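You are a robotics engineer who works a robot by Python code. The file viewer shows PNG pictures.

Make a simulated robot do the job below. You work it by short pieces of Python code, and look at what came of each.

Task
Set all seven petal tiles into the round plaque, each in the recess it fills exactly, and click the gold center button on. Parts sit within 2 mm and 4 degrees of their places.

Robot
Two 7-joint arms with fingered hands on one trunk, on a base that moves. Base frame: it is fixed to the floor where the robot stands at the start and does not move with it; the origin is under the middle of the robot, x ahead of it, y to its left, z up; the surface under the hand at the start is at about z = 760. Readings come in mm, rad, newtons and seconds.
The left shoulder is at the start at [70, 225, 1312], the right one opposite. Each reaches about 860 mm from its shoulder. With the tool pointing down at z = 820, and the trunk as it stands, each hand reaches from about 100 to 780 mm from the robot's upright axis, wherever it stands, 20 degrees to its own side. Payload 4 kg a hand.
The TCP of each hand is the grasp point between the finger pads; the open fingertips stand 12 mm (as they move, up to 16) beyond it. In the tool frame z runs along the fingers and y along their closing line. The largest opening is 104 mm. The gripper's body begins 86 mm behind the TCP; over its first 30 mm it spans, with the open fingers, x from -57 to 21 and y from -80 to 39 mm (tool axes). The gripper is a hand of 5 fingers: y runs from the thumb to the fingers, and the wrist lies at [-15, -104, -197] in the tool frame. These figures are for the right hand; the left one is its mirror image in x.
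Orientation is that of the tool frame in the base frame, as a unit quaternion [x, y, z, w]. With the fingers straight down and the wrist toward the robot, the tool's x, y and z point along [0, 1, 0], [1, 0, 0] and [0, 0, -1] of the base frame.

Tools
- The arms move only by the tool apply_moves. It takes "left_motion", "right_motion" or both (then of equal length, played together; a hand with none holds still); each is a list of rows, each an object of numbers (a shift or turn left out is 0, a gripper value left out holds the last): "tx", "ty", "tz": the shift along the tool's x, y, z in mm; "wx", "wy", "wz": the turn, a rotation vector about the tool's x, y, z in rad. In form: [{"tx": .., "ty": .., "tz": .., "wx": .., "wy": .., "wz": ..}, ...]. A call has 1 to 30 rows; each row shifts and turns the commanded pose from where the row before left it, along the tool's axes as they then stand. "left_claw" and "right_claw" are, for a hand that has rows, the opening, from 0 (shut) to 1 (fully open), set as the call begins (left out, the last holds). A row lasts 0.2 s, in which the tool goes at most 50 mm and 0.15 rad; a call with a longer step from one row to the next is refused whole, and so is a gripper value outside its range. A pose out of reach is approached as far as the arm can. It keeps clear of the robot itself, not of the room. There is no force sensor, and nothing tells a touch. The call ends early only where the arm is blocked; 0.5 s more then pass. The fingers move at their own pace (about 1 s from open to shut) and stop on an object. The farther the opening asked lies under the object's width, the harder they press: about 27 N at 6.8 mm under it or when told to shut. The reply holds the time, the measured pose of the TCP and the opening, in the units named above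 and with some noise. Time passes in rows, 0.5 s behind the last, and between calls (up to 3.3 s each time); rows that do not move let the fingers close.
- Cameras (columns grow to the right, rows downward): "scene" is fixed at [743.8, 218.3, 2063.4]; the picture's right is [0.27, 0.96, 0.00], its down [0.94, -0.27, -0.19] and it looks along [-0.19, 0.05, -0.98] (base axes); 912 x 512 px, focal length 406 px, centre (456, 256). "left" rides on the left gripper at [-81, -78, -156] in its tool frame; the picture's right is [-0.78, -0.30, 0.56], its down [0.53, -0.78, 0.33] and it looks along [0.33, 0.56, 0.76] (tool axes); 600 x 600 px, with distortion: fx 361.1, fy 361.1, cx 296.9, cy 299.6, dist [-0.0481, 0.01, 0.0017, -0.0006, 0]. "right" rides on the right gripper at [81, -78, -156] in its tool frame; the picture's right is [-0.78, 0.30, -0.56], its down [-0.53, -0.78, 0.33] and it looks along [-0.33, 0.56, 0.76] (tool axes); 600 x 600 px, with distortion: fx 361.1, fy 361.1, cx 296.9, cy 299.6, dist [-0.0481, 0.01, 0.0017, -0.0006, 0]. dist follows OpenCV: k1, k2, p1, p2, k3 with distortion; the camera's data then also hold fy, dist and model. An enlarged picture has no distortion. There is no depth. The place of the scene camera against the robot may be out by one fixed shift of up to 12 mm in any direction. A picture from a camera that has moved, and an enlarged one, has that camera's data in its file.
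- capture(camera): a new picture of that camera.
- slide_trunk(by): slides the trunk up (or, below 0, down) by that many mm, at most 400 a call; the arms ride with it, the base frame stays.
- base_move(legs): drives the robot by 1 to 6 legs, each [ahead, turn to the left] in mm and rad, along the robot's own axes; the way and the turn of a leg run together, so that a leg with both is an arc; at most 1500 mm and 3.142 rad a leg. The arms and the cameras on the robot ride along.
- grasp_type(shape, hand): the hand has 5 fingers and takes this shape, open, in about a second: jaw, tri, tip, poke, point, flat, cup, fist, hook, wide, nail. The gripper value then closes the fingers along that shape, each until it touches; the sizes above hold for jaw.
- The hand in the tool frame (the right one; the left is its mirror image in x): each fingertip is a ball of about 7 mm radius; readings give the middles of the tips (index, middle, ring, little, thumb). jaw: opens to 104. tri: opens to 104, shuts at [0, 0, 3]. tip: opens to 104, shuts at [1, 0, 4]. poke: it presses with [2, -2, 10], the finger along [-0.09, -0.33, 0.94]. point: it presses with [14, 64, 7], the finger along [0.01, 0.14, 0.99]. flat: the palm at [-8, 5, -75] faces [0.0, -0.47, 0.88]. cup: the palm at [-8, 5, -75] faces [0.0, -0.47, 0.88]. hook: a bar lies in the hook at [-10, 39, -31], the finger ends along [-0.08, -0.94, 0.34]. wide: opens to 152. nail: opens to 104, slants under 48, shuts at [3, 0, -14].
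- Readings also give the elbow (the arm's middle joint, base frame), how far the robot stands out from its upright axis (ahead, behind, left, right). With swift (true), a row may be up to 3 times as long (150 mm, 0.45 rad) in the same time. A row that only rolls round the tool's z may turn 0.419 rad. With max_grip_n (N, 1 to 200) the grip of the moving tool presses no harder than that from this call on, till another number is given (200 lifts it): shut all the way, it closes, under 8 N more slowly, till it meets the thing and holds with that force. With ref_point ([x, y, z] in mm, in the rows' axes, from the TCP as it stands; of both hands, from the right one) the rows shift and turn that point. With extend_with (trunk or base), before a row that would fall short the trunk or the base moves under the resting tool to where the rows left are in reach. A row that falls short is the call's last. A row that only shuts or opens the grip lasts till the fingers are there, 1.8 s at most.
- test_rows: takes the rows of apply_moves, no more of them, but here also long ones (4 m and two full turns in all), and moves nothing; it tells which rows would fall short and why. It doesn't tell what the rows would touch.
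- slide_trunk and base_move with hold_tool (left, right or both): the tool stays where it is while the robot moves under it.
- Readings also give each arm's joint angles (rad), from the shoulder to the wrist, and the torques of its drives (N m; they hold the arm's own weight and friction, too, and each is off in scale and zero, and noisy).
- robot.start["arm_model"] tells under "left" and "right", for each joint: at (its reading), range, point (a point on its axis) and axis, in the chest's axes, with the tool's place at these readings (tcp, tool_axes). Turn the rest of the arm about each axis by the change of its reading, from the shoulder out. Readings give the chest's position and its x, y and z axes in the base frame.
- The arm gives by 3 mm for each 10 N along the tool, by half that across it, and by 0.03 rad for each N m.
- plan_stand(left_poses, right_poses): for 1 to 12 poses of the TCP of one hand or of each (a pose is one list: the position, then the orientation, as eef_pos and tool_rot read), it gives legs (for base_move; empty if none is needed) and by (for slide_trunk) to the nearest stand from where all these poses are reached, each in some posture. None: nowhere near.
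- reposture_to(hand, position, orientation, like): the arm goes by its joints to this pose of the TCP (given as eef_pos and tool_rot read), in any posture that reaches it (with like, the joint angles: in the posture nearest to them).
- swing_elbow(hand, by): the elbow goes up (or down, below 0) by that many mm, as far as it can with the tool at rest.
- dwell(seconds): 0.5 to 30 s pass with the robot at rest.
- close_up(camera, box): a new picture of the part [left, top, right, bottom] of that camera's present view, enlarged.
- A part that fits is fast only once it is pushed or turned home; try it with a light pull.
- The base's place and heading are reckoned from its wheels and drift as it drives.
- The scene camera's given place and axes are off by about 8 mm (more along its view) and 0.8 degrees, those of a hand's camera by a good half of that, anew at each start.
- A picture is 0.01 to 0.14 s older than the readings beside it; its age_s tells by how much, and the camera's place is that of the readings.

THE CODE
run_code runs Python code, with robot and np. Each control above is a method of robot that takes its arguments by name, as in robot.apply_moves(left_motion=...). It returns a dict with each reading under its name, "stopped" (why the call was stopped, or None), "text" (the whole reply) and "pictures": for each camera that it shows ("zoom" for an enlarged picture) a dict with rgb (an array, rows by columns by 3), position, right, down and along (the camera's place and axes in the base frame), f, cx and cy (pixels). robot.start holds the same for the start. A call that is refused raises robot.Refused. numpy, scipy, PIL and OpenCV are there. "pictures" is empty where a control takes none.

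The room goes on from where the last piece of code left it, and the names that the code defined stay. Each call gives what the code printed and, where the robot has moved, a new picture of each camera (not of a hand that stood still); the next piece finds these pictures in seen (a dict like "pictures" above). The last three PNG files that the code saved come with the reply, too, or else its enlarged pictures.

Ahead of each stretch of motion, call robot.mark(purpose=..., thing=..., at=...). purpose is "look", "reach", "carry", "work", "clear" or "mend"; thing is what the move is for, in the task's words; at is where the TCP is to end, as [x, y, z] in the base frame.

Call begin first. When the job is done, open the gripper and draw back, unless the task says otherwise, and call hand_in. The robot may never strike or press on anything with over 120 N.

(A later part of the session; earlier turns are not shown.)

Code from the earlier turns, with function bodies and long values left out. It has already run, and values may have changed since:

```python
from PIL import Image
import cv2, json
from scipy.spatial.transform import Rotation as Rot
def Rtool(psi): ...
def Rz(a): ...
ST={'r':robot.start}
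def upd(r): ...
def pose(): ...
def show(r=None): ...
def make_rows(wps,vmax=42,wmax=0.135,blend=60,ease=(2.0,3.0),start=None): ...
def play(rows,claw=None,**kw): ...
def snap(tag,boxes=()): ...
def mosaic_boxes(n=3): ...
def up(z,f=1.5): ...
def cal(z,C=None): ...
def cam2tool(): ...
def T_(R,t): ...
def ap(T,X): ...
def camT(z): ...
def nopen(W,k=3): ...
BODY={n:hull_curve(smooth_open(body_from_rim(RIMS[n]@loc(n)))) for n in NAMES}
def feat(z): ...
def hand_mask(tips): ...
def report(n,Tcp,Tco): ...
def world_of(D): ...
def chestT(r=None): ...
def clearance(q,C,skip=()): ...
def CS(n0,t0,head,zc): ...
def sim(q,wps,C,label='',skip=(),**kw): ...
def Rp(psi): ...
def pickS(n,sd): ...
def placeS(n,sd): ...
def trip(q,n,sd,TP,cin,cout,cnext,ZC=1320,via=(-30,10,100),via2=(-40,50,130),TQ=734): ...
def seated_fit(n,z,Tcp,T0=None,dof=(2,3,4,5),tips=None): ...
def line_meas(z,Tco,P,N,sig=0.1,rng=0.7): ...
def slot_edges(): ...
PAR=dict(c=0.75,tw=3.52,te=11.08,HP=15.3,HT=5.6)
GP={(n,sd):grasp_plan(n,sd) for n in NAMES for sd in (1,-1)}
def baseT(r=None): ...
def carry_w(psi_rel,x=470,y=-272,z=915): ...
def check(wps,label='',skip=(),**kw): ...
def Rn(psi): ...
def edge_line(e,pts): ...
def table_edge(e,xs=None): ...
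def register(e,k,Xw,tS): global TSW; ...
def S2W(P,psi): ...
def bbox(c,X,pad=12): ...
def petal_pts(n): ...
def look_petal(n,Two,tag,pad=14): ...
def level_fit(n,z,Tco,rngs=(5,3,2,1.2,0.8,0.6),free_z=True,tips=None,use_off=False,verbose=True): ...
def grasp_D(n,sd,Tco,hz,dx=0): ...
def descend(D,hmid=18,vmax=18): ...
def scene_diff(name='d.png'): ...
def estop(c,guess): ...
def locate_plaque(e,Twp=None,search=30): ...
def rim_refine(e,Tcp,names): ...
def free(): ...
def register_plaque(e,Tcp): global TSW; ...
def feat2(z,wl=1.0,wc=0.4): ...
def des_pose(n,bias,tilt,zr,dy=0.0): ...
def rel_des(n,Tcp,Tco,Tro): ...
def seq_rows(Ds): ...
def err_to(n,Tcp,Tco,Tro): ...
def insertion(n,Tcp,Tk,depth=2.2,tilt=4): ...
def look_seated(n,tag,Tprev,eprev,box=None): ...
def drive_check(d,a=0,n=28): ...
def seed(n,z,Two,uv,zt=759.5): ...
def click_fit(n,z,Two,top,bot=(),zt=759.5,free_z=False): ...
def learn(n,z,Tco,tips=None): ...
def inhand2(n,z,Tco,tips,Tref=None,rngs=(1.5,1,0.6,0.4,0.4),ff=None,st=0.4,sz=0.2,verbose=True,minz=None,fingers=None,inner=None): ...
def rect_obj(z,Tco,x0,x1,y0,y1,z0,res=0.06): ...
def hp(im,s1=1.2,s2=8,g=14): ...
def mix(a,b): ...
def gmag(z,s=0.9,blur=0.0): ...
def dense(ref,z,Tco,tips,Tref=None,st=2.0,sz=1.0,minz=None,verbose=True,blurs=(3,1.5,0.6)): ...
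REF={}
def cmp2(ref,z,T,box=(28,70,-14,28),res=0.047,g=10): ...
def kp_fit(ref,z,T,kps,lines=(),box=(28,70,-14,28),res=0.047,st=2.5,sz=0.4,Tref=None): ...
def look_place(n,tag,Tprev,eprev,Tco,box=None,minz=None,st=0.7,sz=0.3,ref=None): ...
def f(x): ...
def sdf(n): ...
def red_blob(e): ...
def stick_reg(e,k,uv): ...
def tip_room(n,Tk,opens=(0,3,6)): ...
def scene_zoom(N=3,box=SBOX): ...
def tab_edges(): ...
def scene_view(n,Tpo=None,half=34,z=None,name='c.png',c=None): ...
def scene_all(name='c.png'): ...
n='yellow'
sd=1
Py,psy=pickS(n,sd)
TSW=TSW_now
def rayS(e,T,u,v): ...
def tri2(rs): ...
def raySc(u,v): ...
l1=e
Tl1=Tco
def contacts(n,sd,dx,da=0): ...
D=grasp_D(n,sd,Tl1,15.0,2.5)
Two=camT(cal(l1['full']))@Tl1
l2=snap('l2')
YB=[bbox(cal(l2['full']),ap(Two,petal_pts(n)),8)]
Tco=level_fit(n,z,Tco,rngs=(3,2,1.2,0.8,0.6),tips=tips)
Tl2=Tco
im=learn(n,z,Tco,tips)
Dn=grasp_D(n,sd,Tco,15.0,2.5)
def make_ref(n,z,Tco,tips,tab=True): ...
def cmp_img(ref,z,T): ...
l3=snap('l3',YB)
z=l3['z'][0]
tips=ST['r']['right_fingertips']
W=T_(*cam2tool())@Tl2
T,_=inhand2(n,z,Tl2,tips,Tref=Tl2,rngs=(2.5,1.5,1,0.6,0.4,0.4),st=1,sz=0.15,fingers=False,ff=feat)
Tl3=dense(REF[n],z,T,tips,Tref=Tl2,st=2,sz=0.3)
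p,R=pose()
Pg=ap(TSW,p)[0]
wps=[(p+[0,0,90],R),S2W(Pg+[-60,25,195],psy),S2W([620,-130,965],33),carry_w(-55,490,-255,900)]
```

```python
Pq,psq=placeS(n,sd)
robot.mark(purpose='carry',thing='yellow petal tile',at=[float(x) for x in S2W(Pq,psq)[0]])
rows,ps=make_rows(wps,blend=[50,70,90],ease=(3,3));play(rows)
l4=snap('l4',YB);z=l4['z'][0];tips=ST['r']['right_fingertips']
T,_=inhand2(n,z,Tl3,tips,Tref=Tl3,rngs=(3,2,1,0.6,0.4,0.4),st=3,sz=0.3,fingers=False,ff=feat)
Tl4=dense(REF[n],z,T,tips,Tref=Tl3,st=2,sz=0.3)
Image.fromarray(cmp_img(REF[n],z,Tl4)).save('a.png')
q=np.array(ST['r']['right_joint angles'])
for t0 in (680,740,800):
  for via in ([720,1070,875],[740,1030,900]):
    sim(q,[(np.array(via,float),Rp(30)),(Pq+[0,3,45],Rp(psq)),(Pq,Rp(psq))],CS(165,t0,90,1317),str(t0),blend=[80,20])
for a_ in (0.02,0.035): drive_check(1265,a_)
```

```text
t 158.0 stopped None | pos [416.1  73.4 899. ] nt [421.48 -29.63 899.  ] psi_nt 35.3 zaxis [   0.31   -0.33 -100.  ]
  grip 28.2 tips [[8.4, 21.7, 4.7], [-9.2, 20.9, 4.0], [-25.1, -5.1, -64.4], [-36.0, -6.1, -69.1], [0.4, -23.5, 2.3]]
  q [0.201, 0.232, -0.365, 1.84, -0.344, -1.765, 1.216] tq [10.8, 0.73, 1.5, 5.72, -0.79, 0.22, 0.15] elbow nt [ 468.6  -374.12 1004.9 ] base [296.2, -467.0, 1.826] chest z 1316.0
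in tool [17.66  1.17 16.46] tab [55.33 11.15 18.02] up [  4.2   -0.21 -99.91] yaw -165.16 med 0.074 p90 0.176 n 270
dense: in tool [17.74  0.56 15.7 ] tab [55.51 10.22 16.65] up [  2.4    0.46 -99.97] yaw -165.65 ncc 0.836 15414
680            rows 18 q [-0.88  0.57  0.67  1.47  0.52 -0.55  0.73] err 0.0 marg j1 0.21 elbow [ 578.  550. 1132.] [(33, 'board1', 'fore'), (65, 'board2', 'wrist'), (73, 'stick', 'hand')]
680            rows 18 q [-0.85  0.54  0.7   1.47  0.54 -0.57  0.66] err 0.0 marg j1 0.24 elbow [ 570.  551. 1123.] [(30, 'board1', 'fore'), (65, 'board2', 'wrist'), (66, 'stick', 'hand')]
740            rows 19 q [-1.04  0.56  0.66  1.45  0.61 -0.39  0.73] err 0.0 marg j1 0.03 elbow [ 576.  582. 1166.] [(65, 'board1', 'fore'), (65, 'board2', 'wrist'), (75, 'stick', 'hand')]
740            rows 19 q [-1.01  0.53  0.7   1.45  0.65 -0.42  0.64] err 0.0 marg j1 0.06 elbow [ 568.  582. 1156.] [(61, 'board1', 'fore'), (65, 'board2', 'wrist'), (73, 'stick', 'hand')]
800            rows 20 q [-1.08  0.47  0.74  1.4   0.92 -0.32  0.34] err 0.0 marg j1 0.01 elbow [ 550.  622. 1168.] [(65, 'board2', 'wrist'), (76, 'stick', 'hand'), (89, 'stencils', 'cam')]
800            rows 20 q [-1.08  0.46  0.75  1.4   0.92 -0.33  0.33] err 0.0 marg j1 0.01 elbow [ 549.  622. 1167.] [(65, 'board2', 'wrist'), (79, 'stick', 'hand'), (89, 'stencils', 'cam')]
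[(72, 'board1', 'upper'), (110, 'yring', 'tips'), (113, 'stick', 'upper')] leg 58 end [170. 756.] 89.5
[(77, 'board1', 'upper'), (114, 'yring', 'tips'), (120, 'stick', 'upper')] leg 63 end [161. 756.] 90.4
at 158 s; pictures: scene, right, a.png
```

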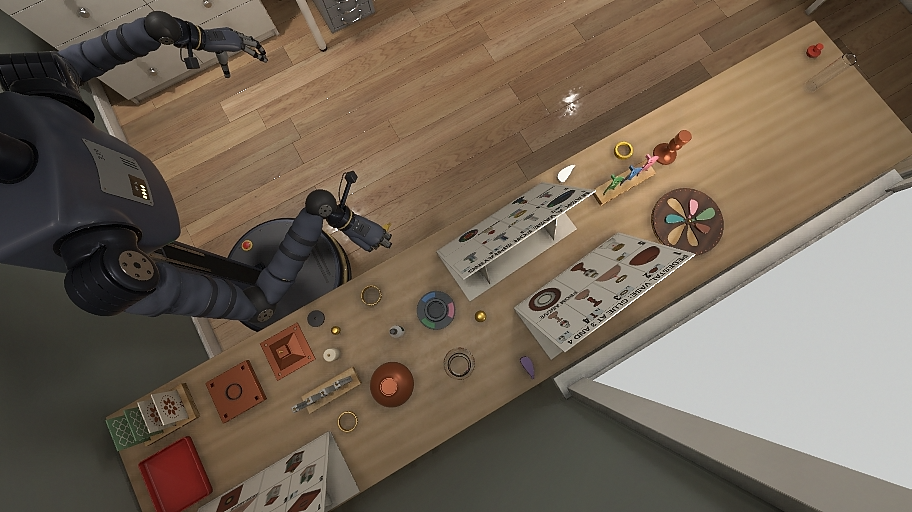

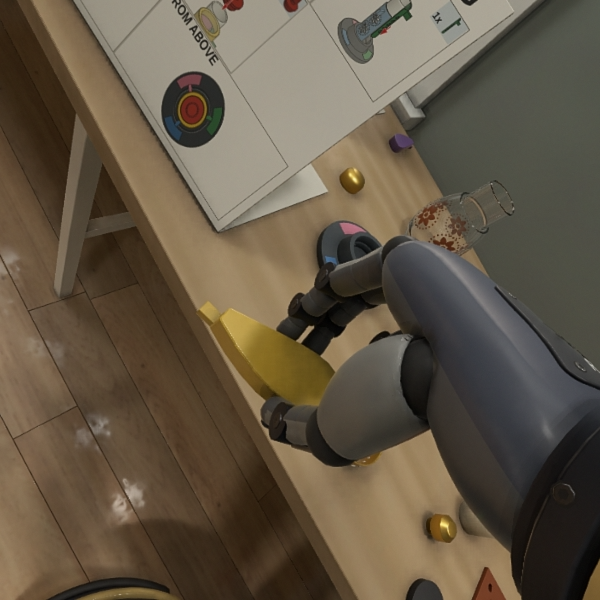

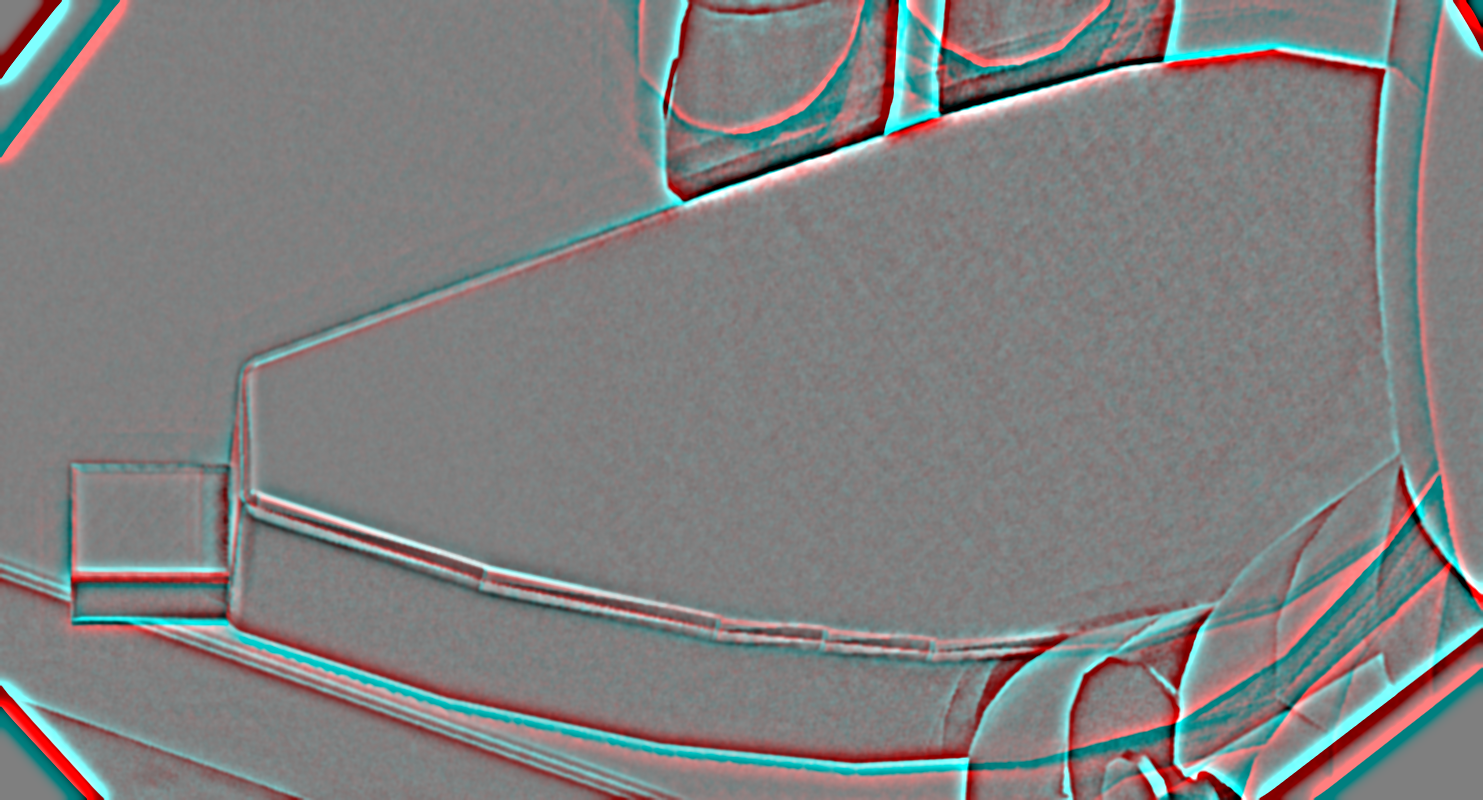

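```python
for hd in (82,75):
  for t0 in (720,770,820):
    C=CS(175,t0,hd,1317)
    print(hd,t0,'carry clr',clearance(q,C)[:2],end=' ')
    sim(q,[(np.array([740,1040,890.]),Rp(28)),(Pq+[0,3,45],Rp(psq)),(Pq,Rp(psq))],C,'',blend=[80,20])
print(ST['r']['left_eef_pos'],ap(np.linalg.inv(baseT()),ST['r']['left_eef_pos']))
```

```text
82 720 carry clr [(117, 'stencils', 'upper'), (135, 'stick', 'upper')]                rows 17 q [-0.83  0.61  0.58  1.53  0.48 -0.57  0.71] err 0.0 marg j6 0.25 elbow [ 577.  547. 1127.] [(28, 'board1', 'fore'), (65, 'board2', 'wrist'), (73, 'stick', 'hand')]
82 770 carry clr [(109, 'stick', 'upper'), (117, 'stencils', 'upper')]                rows 17 q [-0.97  0.6   0.6   1.52  0.56 -0.45  0.7 ] err 0.0 marg j1 0.11 elbow [ 574.  573. 1154.] [(55, 'board1', 'fore'), (65, 'board2', 'wrist'), (78, 'stick', 'hand')]
82 820 carry clr [(94, 'stick', 'upper'), (124, 'stencils', 'upper')]                rows 18 q [-1.06  0.57  0.64  1.47  0.73 -0.34  0.54] err 0.0 marg j1 0.02 elbow [ 563.  605. 1171.] [(65, 'board2', 'wrist'), (81, 'board1', 'fore'), (81, 'stick', 'hand')]
75 720 carry clr [(110, 'stencils', 'upper'), (123, 'stick', 'hand')]                rows 15 q [-0.68  0.68  0.45  1.54  0.44 -0.64  0.72] err 0.0 marg j6 0.26 elbow [ 581.  534. 1111.] [(12, 'board1', 'fore'), (65, 'board2', 'wrist'), (72, 'stick', 'hand')]
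75 770 carry clr [(109, 'stencils', 'upper'), (122, 'stick', 'fore')]                rows 16 q [-0.83  0.68  0.51  1.54  0.51 -0.53  0.69] err 0.0 marg j6 0.25 elbow [ 573.  557. 1134.] [(37, 'board1', 'fore'), (65, 'board2', 'wrist'), (79, 'stick', 'hand')]
75 820 carry clr [(98, 'stick', 'upper'), (110, 'stencils', 'upper')]                rows 17 q [-0.97  0.69  0.53  1.51  0.6  -0.4   0.67] err 0.0 marg j1 0.10 elbow [ 571.  585. 1162.] [(65, 'board1', 'fore'), (65, 'board2', 'wrist'), (82, 'stick', 'hand')]
[-167.7, -191.6, 970.0] [[383.59 379.35 970.  ]]
at 158 s; pictures: none, as the robot has not moved
```

```python
r=upd(robot.base_move(legs=[[1240,0.035]]));show(r)
l5=snap('l5',YB);z=l5['z'][0];tips=ST['r']['right_fingertips']
T,_=inhand2(n,z,Tl4,tips,Tref=Tl4,rngs=(3,2,1,0.6,0.4,0.4),st=3,sz=0.3,fingers=False,ff=feat)
Tl5=dense(REF[n],z,T,tips,Tref=Tl4,st=2,sz=0.3)
k=table_edge(l5)
Image.fromarray(up(l5['full'],1.6)).save('a.png')
```

```text
t 164.1 stopped None | pos [  54.5 1231.1  899. ] nt [ 351.23 1181.19  899.  ] psi_nt 38.6 zaxis [   0.38   -0.13 -100.  ]
  grip 28.2 tips [[8.4, 21.7, 4.7], [-9.2, 20.9, 4.0], [-25.1, -5.1, -64.4], [-36.0, -6.1, -69.1], [0.4, -23.5, 2.3]]
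  q [0.201, 0.232, -0.365, 1.841, -0.342, -1.765, 1.216] tq [10.15, 1.28, 1.43, 5.82, -0.77, 0.23, 0.09] elbow nt [ 416.25  846.05 1002.6 ] base [-30.9, 684.7, 1.884] chest z 1316.6
in tool [18.32  0.46 14.92] tab [56.33  9.1  14.05] up [ -1.85  -1.87 -99.97] yaw -167.19 med 0.072 p90 0.151 n 268
dense: in tool [17.7   0.61 15.79] tab [55.46 10.3  16.87] up [  2.74   0.44 -99.96] yaw -165.61 ncc 0.865 15424
edge slope deg -0.94 dist -295.6 inliers 29 / 32
at 164 s; pictures: scene, right, left, a.png
```

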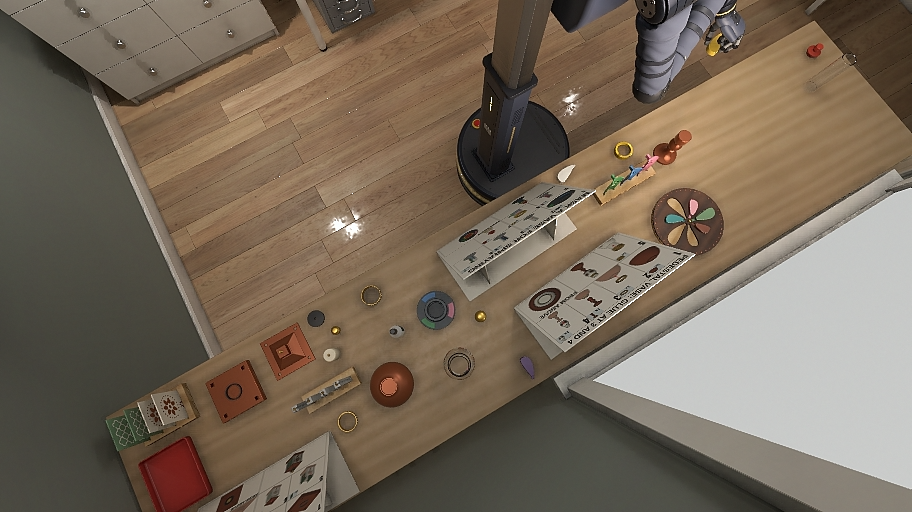

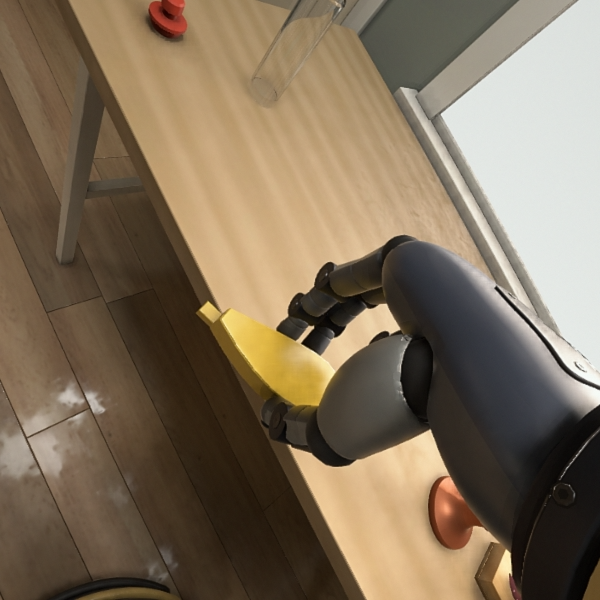

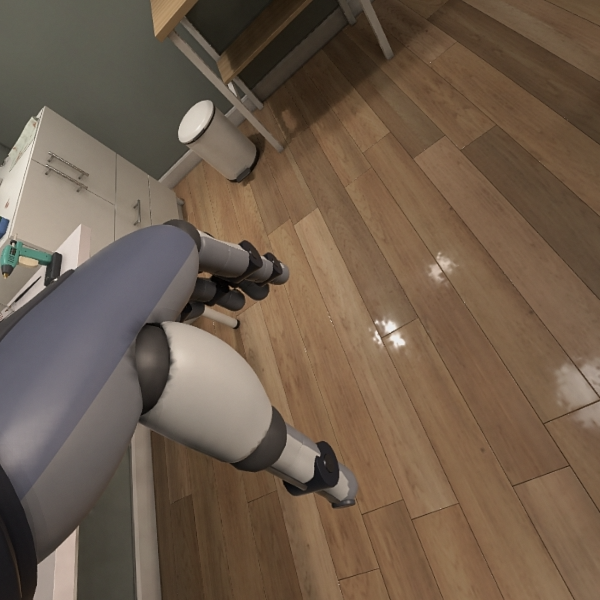

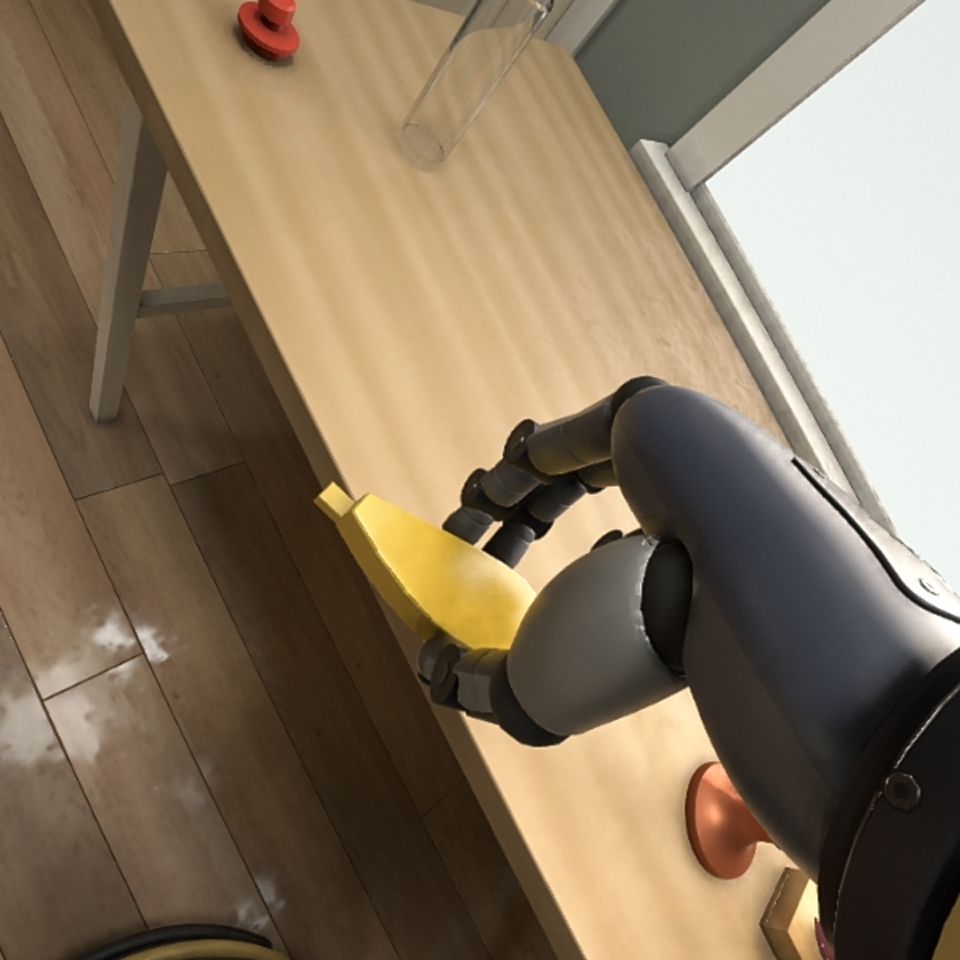

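```python
stick_reg(l5,k,np.array([(704,764),(690,786),(685,812),(690,843),(704,868),(726,879),(746,872)])/1.6)
wps=[S2W([730,1060,885],32),S2W(Pq+[0,3,48],psq)]
check(wps,'swing',blend=80);check(wps+[S2W(Pq,psq)],'down',blend=[80,10])
rows,ps=make_rows(wps,blend=80);print(robot.test_rows(right_motion=rows)['text'][:600])
```

```text
[ 325.05 1046.28   39.93] [-0.9 -0.5  1.5  1.  -0.9 -2.2  1.9 -0. ]
base in S [155. 720.] 90.94
stick [[601.51 962.   760.  ]]
swing          rows 18 q [-1.09  0.55  0.8   1.56  0.7  -0.53  0.65] err 0.0 marg j1 0.07 elbow [ 567.  562. 1177.] [(66, 'board1', 'upper'), (73, 'board2', 'hand'), (77, 'stick', 'hand')]
down           rows 19 q [-0.98  0.55  0.7   1.41  0.66 -0.44  0.62] err 0.0 marg j1 0.09 elbow [ 565.  579. 1150.] [(57, 'board1', 'fore'), (65, 'board2', 'wrist'), (77, 'stick', 'hand')]
every row is in reach
right fingertips at the last pose, as now bent (base frame): [[615.0, 999.0, 829.0], [627.0, 986.0, 829.0], [620.0, 957.0, 897.0], [627.0, 948.0, 902.0], [589.0, 961.0, 830.0]]
at 164 s; pictures: scene
```

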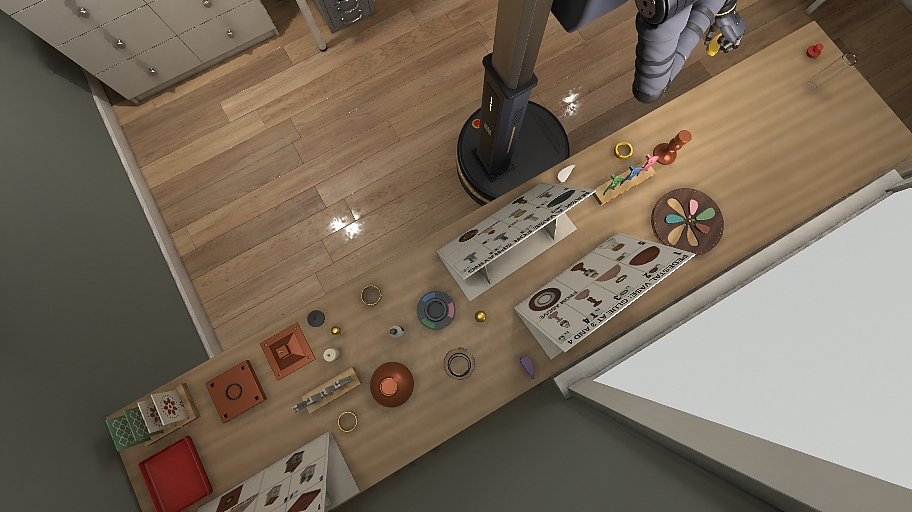

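```python
robot.mark(purpose='carry',thing='yellow petal tile',at=[float(x) for x in S2W(Pq,psq)[0]])
play(rows)
l6=snap('l6',mosaic_boxes(3)+YB);tips=ST['r']['right_fingertips'];z=l6['z'][9]
Tp=locate_plaque(l6);Tp=rim_refine(l6,Tp,[m for m in free() if m!=n]);register_plaque(l6,Tp)
Tk=dense(REF[n],z,Tl5,tips,Tref=Tl5,st=2,sz=0.3);report(n,Tp,Tk)
for ff_ in (feat,feat2): inhand2(n,z,Tk,tips,Tref=Tk,rngs=(0.6,0.4,0.4),st=0.5,sz=0.2,fingers=False,ff=ff_)
Image.fromarray(cmp_img(REF[n],z,Tk)).save('a.png')
tip_room(n,Tk)
print(clearance(np.array(ST['r']['right_joint angles']),TSW@chestT())[:4])
```

```text
t 168.7 stopped None | pos [606.4 977.2 834.6] nt [825.14 801.11 834.6 ] psi_nt 30.3 zaxis [   0.11   -0.26 -100.  ]
  grip 28.2 tips [[9.6, 20.1, 4.0], [-9.2, 20.9, 4.0], [-25.1, -5.1, -64.4], [-36.0, -6.1, -69.1], [0.4, -23.5, 2.3]]
  q [-0.909, 0.428, 0.93, 1.564, 0.714, -0.679, 0.382] tq [-5.96, 6.93, 5.78, 4.12, -0.3, 0.64, 0.16] elbow nt [ 520.47  543.26 1127.3 ] base [-30.8, 684.5, 1.883] chest z 1317.0
coarse 5.27 0.0 [-4.  2. -0.]
dots 24 24 median res mm 0.01 max 0.04
plaque [ 566.04 1036.1   777.43] [  0.07   0.06 100.  ] 3.24
rim shift 0.005 [0.03 0.02] 339 med 0.02
base in S [159. 715.] 91.08
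dense: in tool [17.47  0.37 16.09] tab [55.21 10.08 17.65] up [  4.03   0.44 -99.92] yaw -165.57 ncc 0.87 15362
yellow tab end d [ 1.89  2.78 38.66] round end d [ 1.66  3.91 42.67] rot deg [ 0.35 -2.66  0.77]
in tool [17.8   0.66 16.09] tab [55.58 10.23 17.49] up [  3.73  -0.16 -99.93] yaw -165.79 med 0.104 p90 0.192 n 269
in tool [17.67  0.62 16.26] tab [55.4  10.34 17.86] up [  4.02   0.8  -99.92] yaw -165.56 med 0.096 p90 0.192 n 266
open + 0 [('index', np.float64(41.3), 'teal'), ('middle', np.float64(55.3), 'teal'), ('thumb', np.float64(17.8), 'teal')]
open + 3 [('index', np.float64(42.5), 'brown'), ('middle', np.float64(57.4), 'teal'), ('thumb', np.float64(16.8), 'teal')]
open + 6 [('index', np.float64(41.8), 'brown'), ('middle', np.float64(59.4), 'brown'), ('thumb', np.float64(16.1), 'teal')]
[(53, 'board1', 'fore'), (73, 'board2', 'hand'), (102, 'sill', 'hand'), (124, 'stencils', 'cam')]
at 169 s; pictures: scene, right, a.png
```

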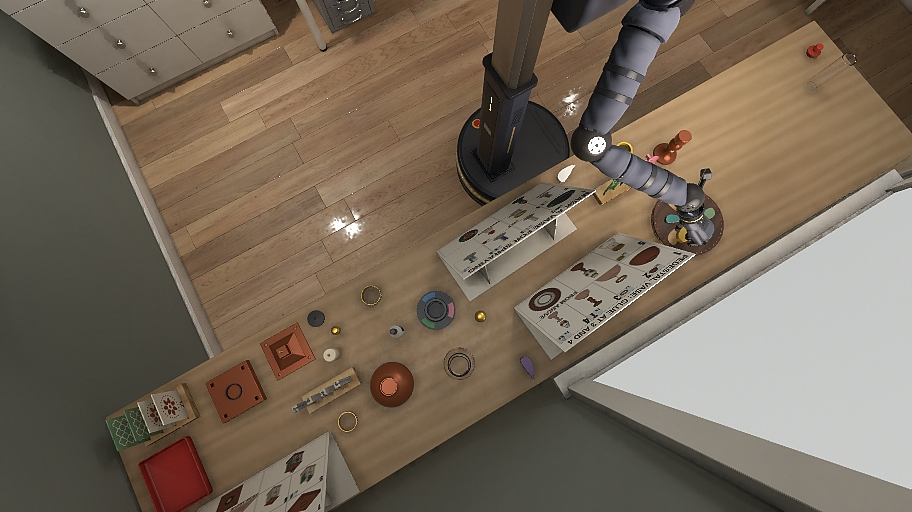

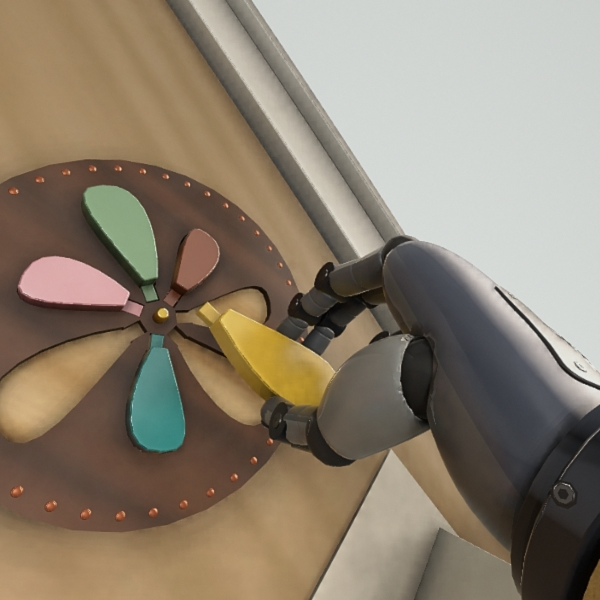

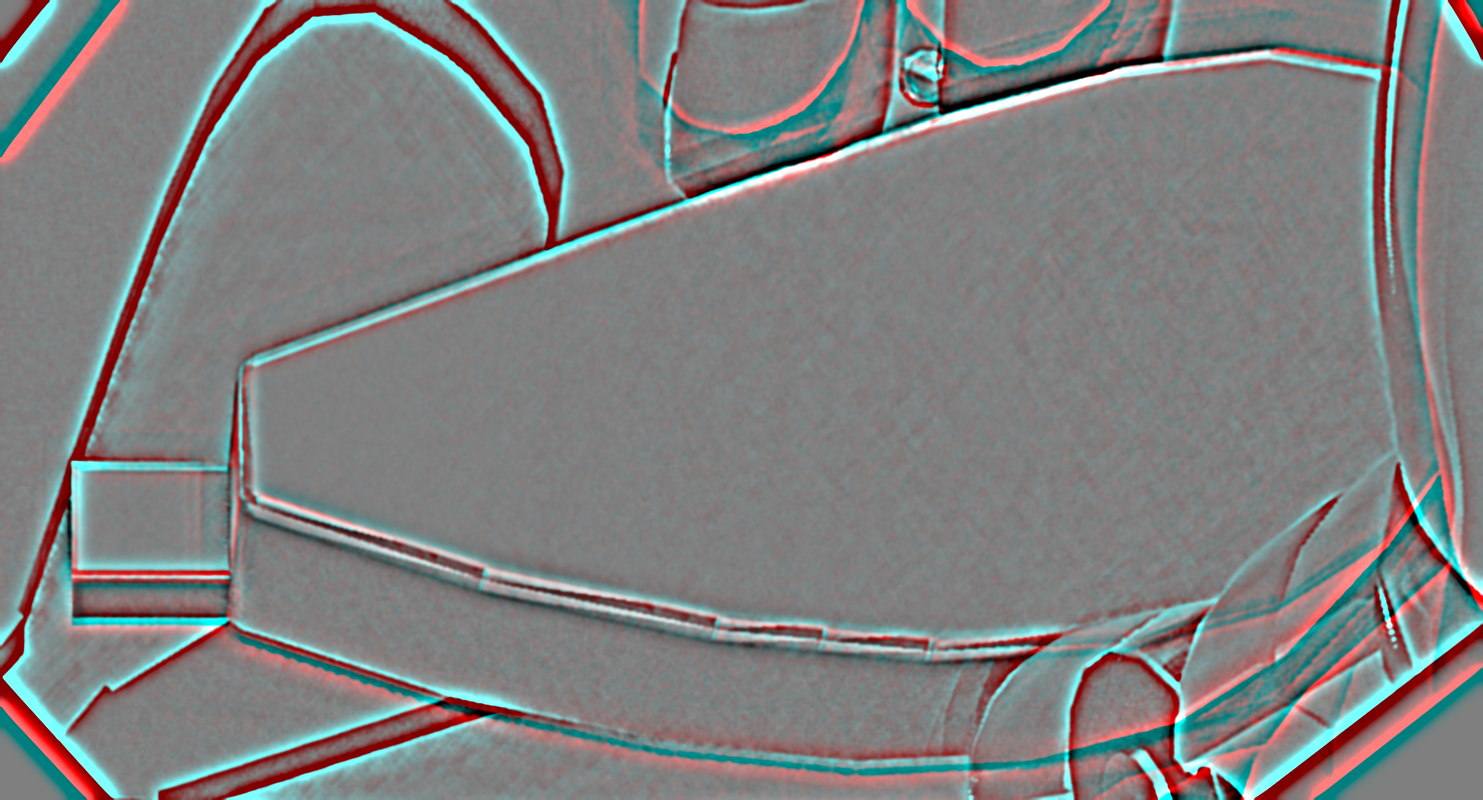

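```python
refB=make_ref(n,z,Tk,tips)
D=rel_des(n,Tp,Tk,des_pose(n,0.6,-2.3,5.6));print(D[:3,3],np.degrees(Rot.from_matrix(D[:3,:3]).as_rotvec()))
pg,Rg=world_of(D);qq=check([(pg+[0,0,15],Rg),(pg-[0,0,8],Rg)],'low')
cl=clearance(qq,TSW@chestT())
if cl[0][0]>18:
    play(descend(D,hmid=15,vmax=14))
    l7,Tp7,Tk7=look_place(n,'l7',Tp,l6,Tk,YB,ref=refB)
    err_to(n,Tp7,Tk7,des_pose(n,0.6,-2.3,5.6))
    print(clearance(np.array(ST['r']['right_joint angles']),TSW@chestT())[:3])
```

```text
[ 2.14 -2.98 36.83] [0.08 0.4  0.77]
low            rows  4 q [-0.83  0.41  0.86  1.44  0.68 -0.59  0.36] err 0.0 marg j1 0.25 elbow [ 532.  583. 1107.] [(51, 'board1', 'fore'), (68, 'board2', 'wrist'), (91, 'stencils', 'cam')]
t 170.1 stopped None | pos [601.1 976.6 797. ] nt [819.86 801.81 797.  ] psi_nt 29.8 zaxis [  -0.26   -0.11 -100.  ]
  grip 28.2 tips [[9.6, 20.1, 4.0], [-9.2, 20.9, 4.0], [-25.1, -5.1, -64.4], [-36.0, -6.1, -69.1], [0.4, -23.5, 2.3]]
  q [-0.838, 0.414, 0.871, 1.468, 0.679, -0.611, 0.363] tq [-5.92, 8.98, 5.33, 4.03, -0.15, 0.73, 0.11] elbow nt [ 514.29  552.33 1108.1 ] base [-30.8, 684.5, 1.883] chest z 1317.0
coarse 5.16 0.0 [1. 1. 0.]
dots 24 24 median res mm 0.009 max 4.15
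plaque [ 566.52 1036.5   778.04] [  0.06  -0.01 100.  ] 3.21
rim shift 0.005 [ 0.   -0.01] 367 med 0.021
dense: in tool [17.56  0.39 16.06] tab [55.3  10.09 17.66] up [  4.18   0.22 -99.91] yaw -165.58 ncc 0.889 15049
yellow tab end d [ 0.05 -1.66  0.93] round end d [-0.08 -1.25  4.61] rot deg [ 0.2  -2.45  0.28]
error: tab [-0.62 -1.71 -1.26] round [-0.68 -1.29 -1.02]
[(52, 'board1', 'fore'), (71, 'board2', 'wrist'), (95, 'stencils', 'cam')]
at 170 s; pictures: scene, right, a.png
```

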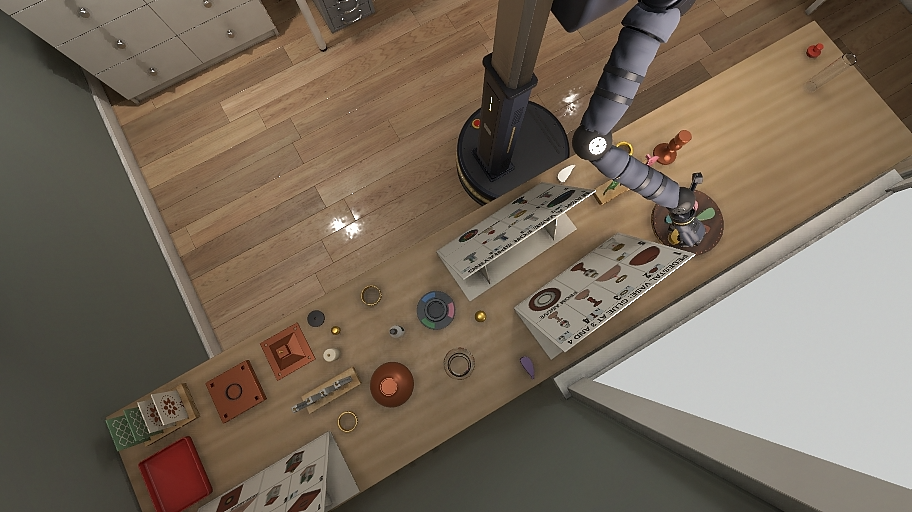

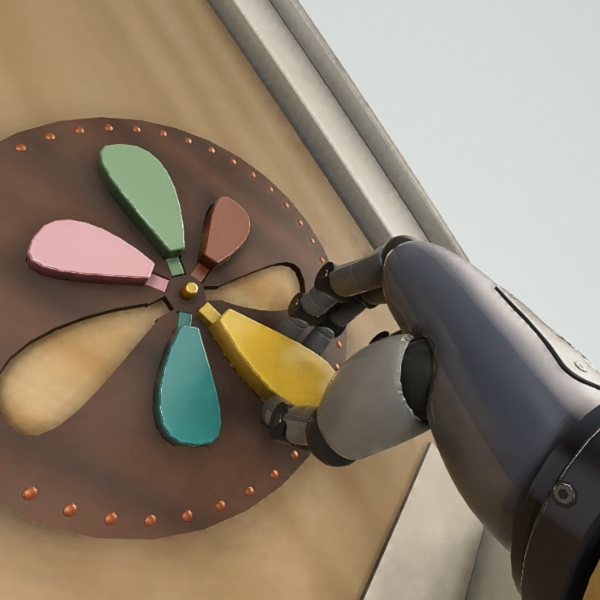

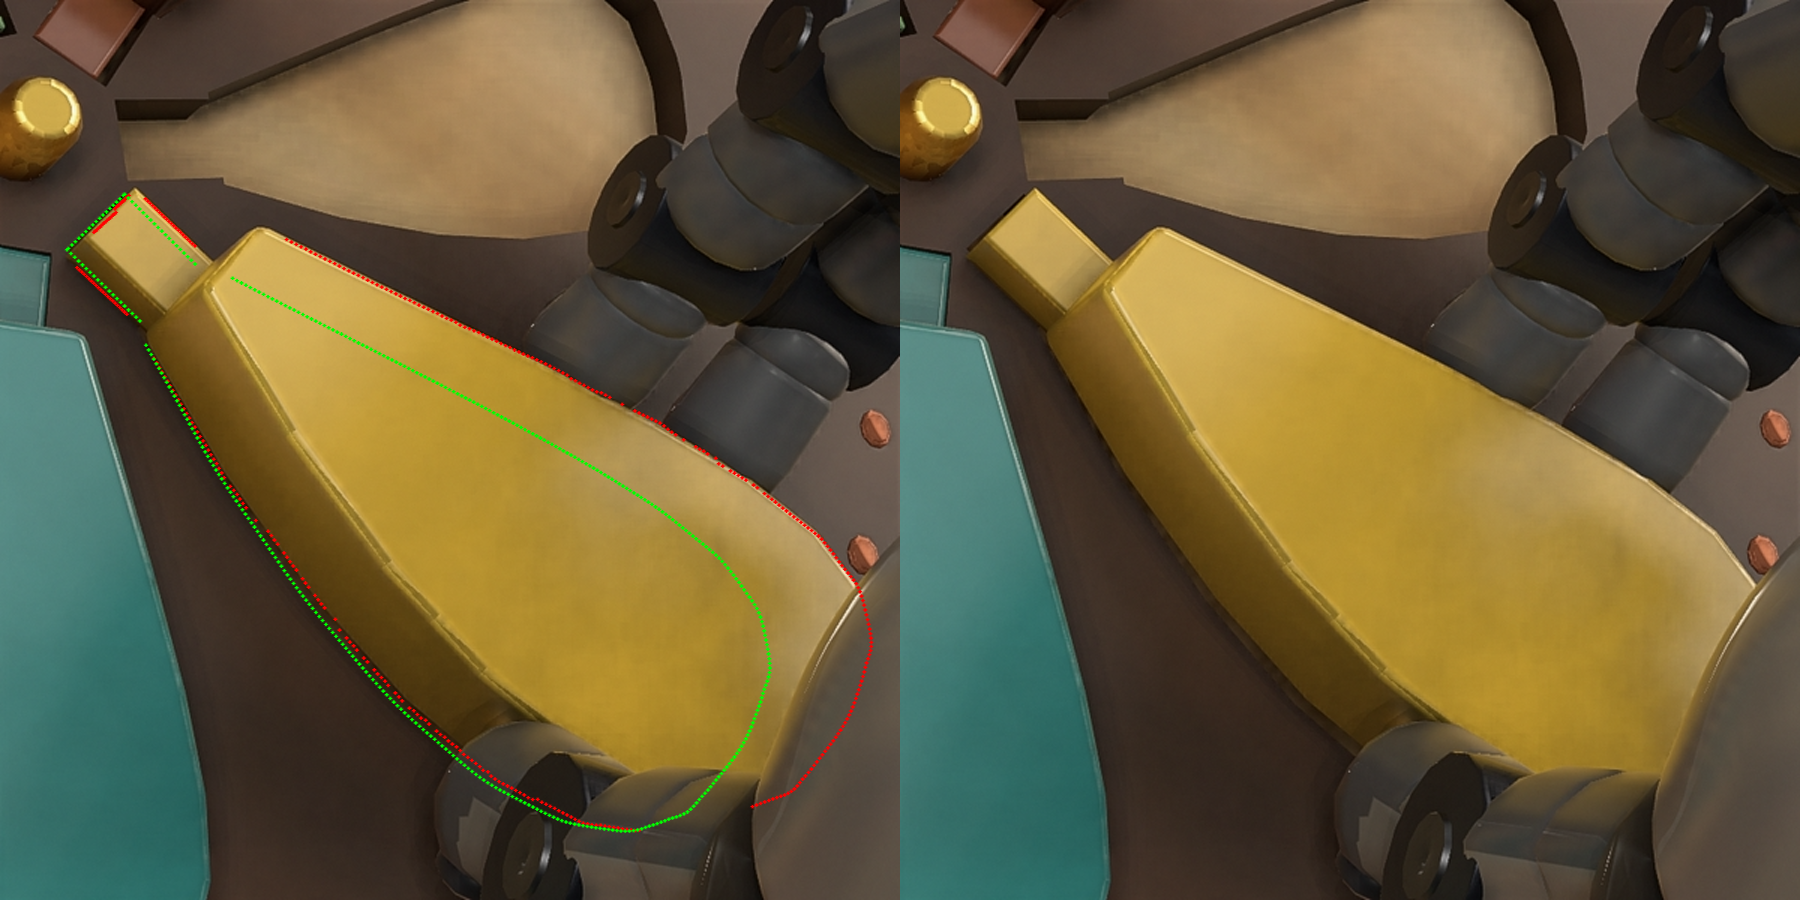

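```python
Tk=Tk7
play(seq_rows([rel_des(n,Tp7,Tk,des_pose(n,0.6,-2.45,4.4,dy=0.15))]))
l8,Tp8,Tk8=look_place(n,'l8',Tp7,l7,Tk,YB,ref=refB)
```

```text
t 170.6 stopped None | pos [602.2 977.3 796.4] nt [821.09 802.22 796.4 ] psi_nt 29.2 zaxis [ -1.26   0.11 -99.99]
  grip 28.2 tips [[9.6, 20.1, 4.0], [-9.2, 20.9, 4.0], [-25.1, -5.1, -64.4], [-36.0, -6.1, -69.1], [0.4, -23.5, 2.3]]
  q [-0.84, 0.421, 0.874, 1.459, 0.695, -0.614, 0.363] tq [-7.05, 8.76, 5.51, 3.96, -0.14, 0.7, 0.06] elbow nt [ 514.29  554.8  1111.5 ] base [-30.8, 684.5, 1.883] chest z 1317.0
coarse 5.12 0.0 [1. 0. 0.]
dots 25 25 median res mm 0.015 max 0.18
plaque [ 566.2  1036.03  779.3 ] [ -0.02  -0.05 100.  ] 3.22
rim shift 0.006 [0.02 0.  ] 361 med 0.018
dense: in tool [17.53  0.38 16.06] tab [55.27 10.09 17.72] up [  4.36   0.18 -99.9 ] yaw -165.58 ncc 0.925 15049
yellow tab end d [1.17 0.33 1.79] round end d [ 1.14 -0.    5.08] rot deg [-0.12 -2.23 -0.22]
at 171 s; pictures: scene, a.png
```

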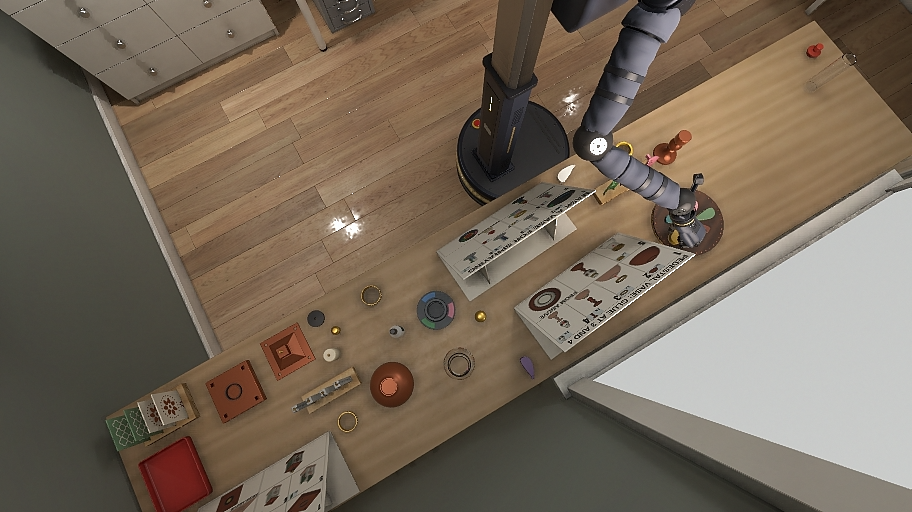

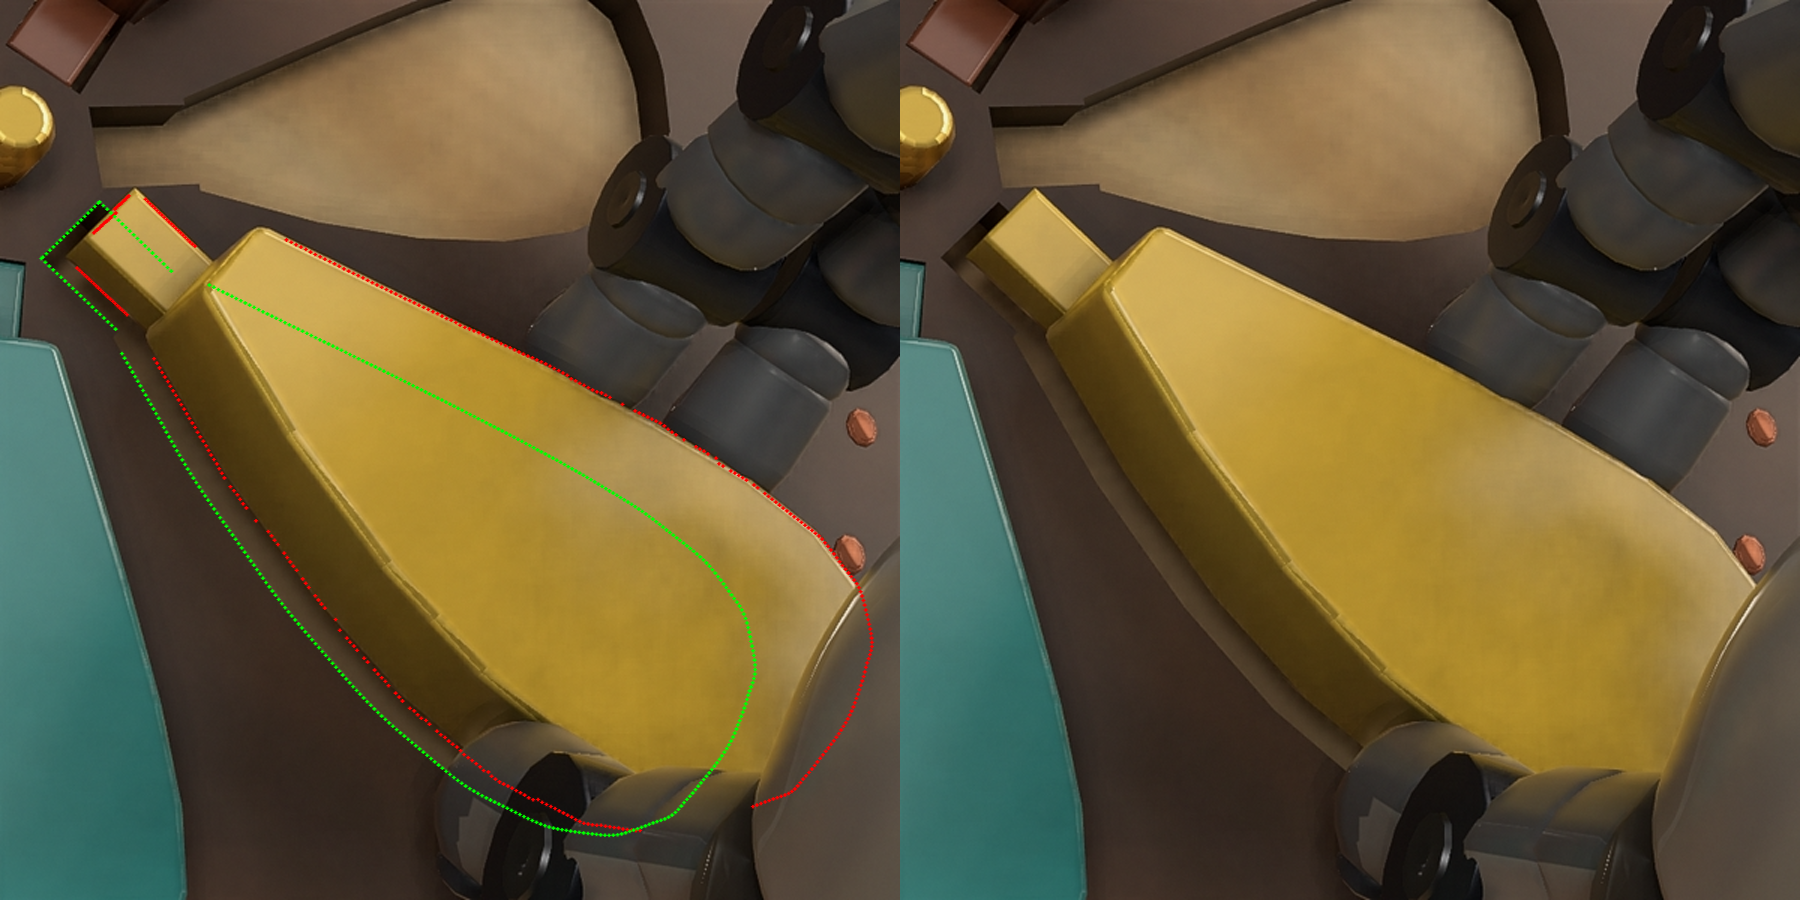

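```python
Tk=Tk8
play(seq_rows([rel_des(n,Tp8,Tk,des_pose(n,b,-2.25,zr,dy=0.05)) for b,zr in ((0.8,3.6),(0.4,1.8),(0.0,0.3),(-0.1,-1.4))]))
l9,Tp9,Tk9=look_place(n,'l9',Tp8,l8,Tk,YB,ref=refB,minz=5.0,st=2,sz=0.4);report(n,Tp9,Tk)
```

```text
t 171.9 stopped None | pos [601.  978.  790.7] nt [820.1  803.19 790.7 ] psi_nt 29.2 zaxis [  -0.21    0.53 -100.  ]
  grip 27.8 tips [[7.9, 19.8, 4.0], [-8.3, 20.5, 4.4], [-25.1, -5.1, -64.4], [-36.0, -6.1, -69.1], [0.4, -23.5, 2.3]]
  q [-0.822, 0.412, 0.866, 1.443, 0.674, -0.593, 0.363] tq [-6.07, 9.26, 5.63, 3.57, -0.24, 0.94, 0.0] elbow nt [ 513.87  559.34 1105.2 ] base [-30.8, 684.5, 1.883] chest z 1317.0
coarse 4.65 0.0 [-1.  0. -0.]
dots 25 26 median res mm 0.015 max 3.98
plaque [ 566.79 1036.19  777.58] [ -0.06   0.04 100.  ] 3.2
rim shift 0.01 [0.02 0.  ] 364 med 0.019
dense: in tool [17.47  0.01 16.43] tab [55.22  9.53 18.71] up [  6.09  -0.28 -99.81] yaw -165.85 ncc 0.902 11546
yellow tab end d [ 0.07  0.11 -5.4 ] round end d [-0.07  0.11 -0.65] rot deg [ 1.05 -3.08  0.03]
yellow tab end d [-0.11  0.63 -4.42] round end d [-0.13  0.24 -1.08] rot deg [ 0.56 -2.18 -0.25]
at 172 s; pictures: scene, right, a.png
```

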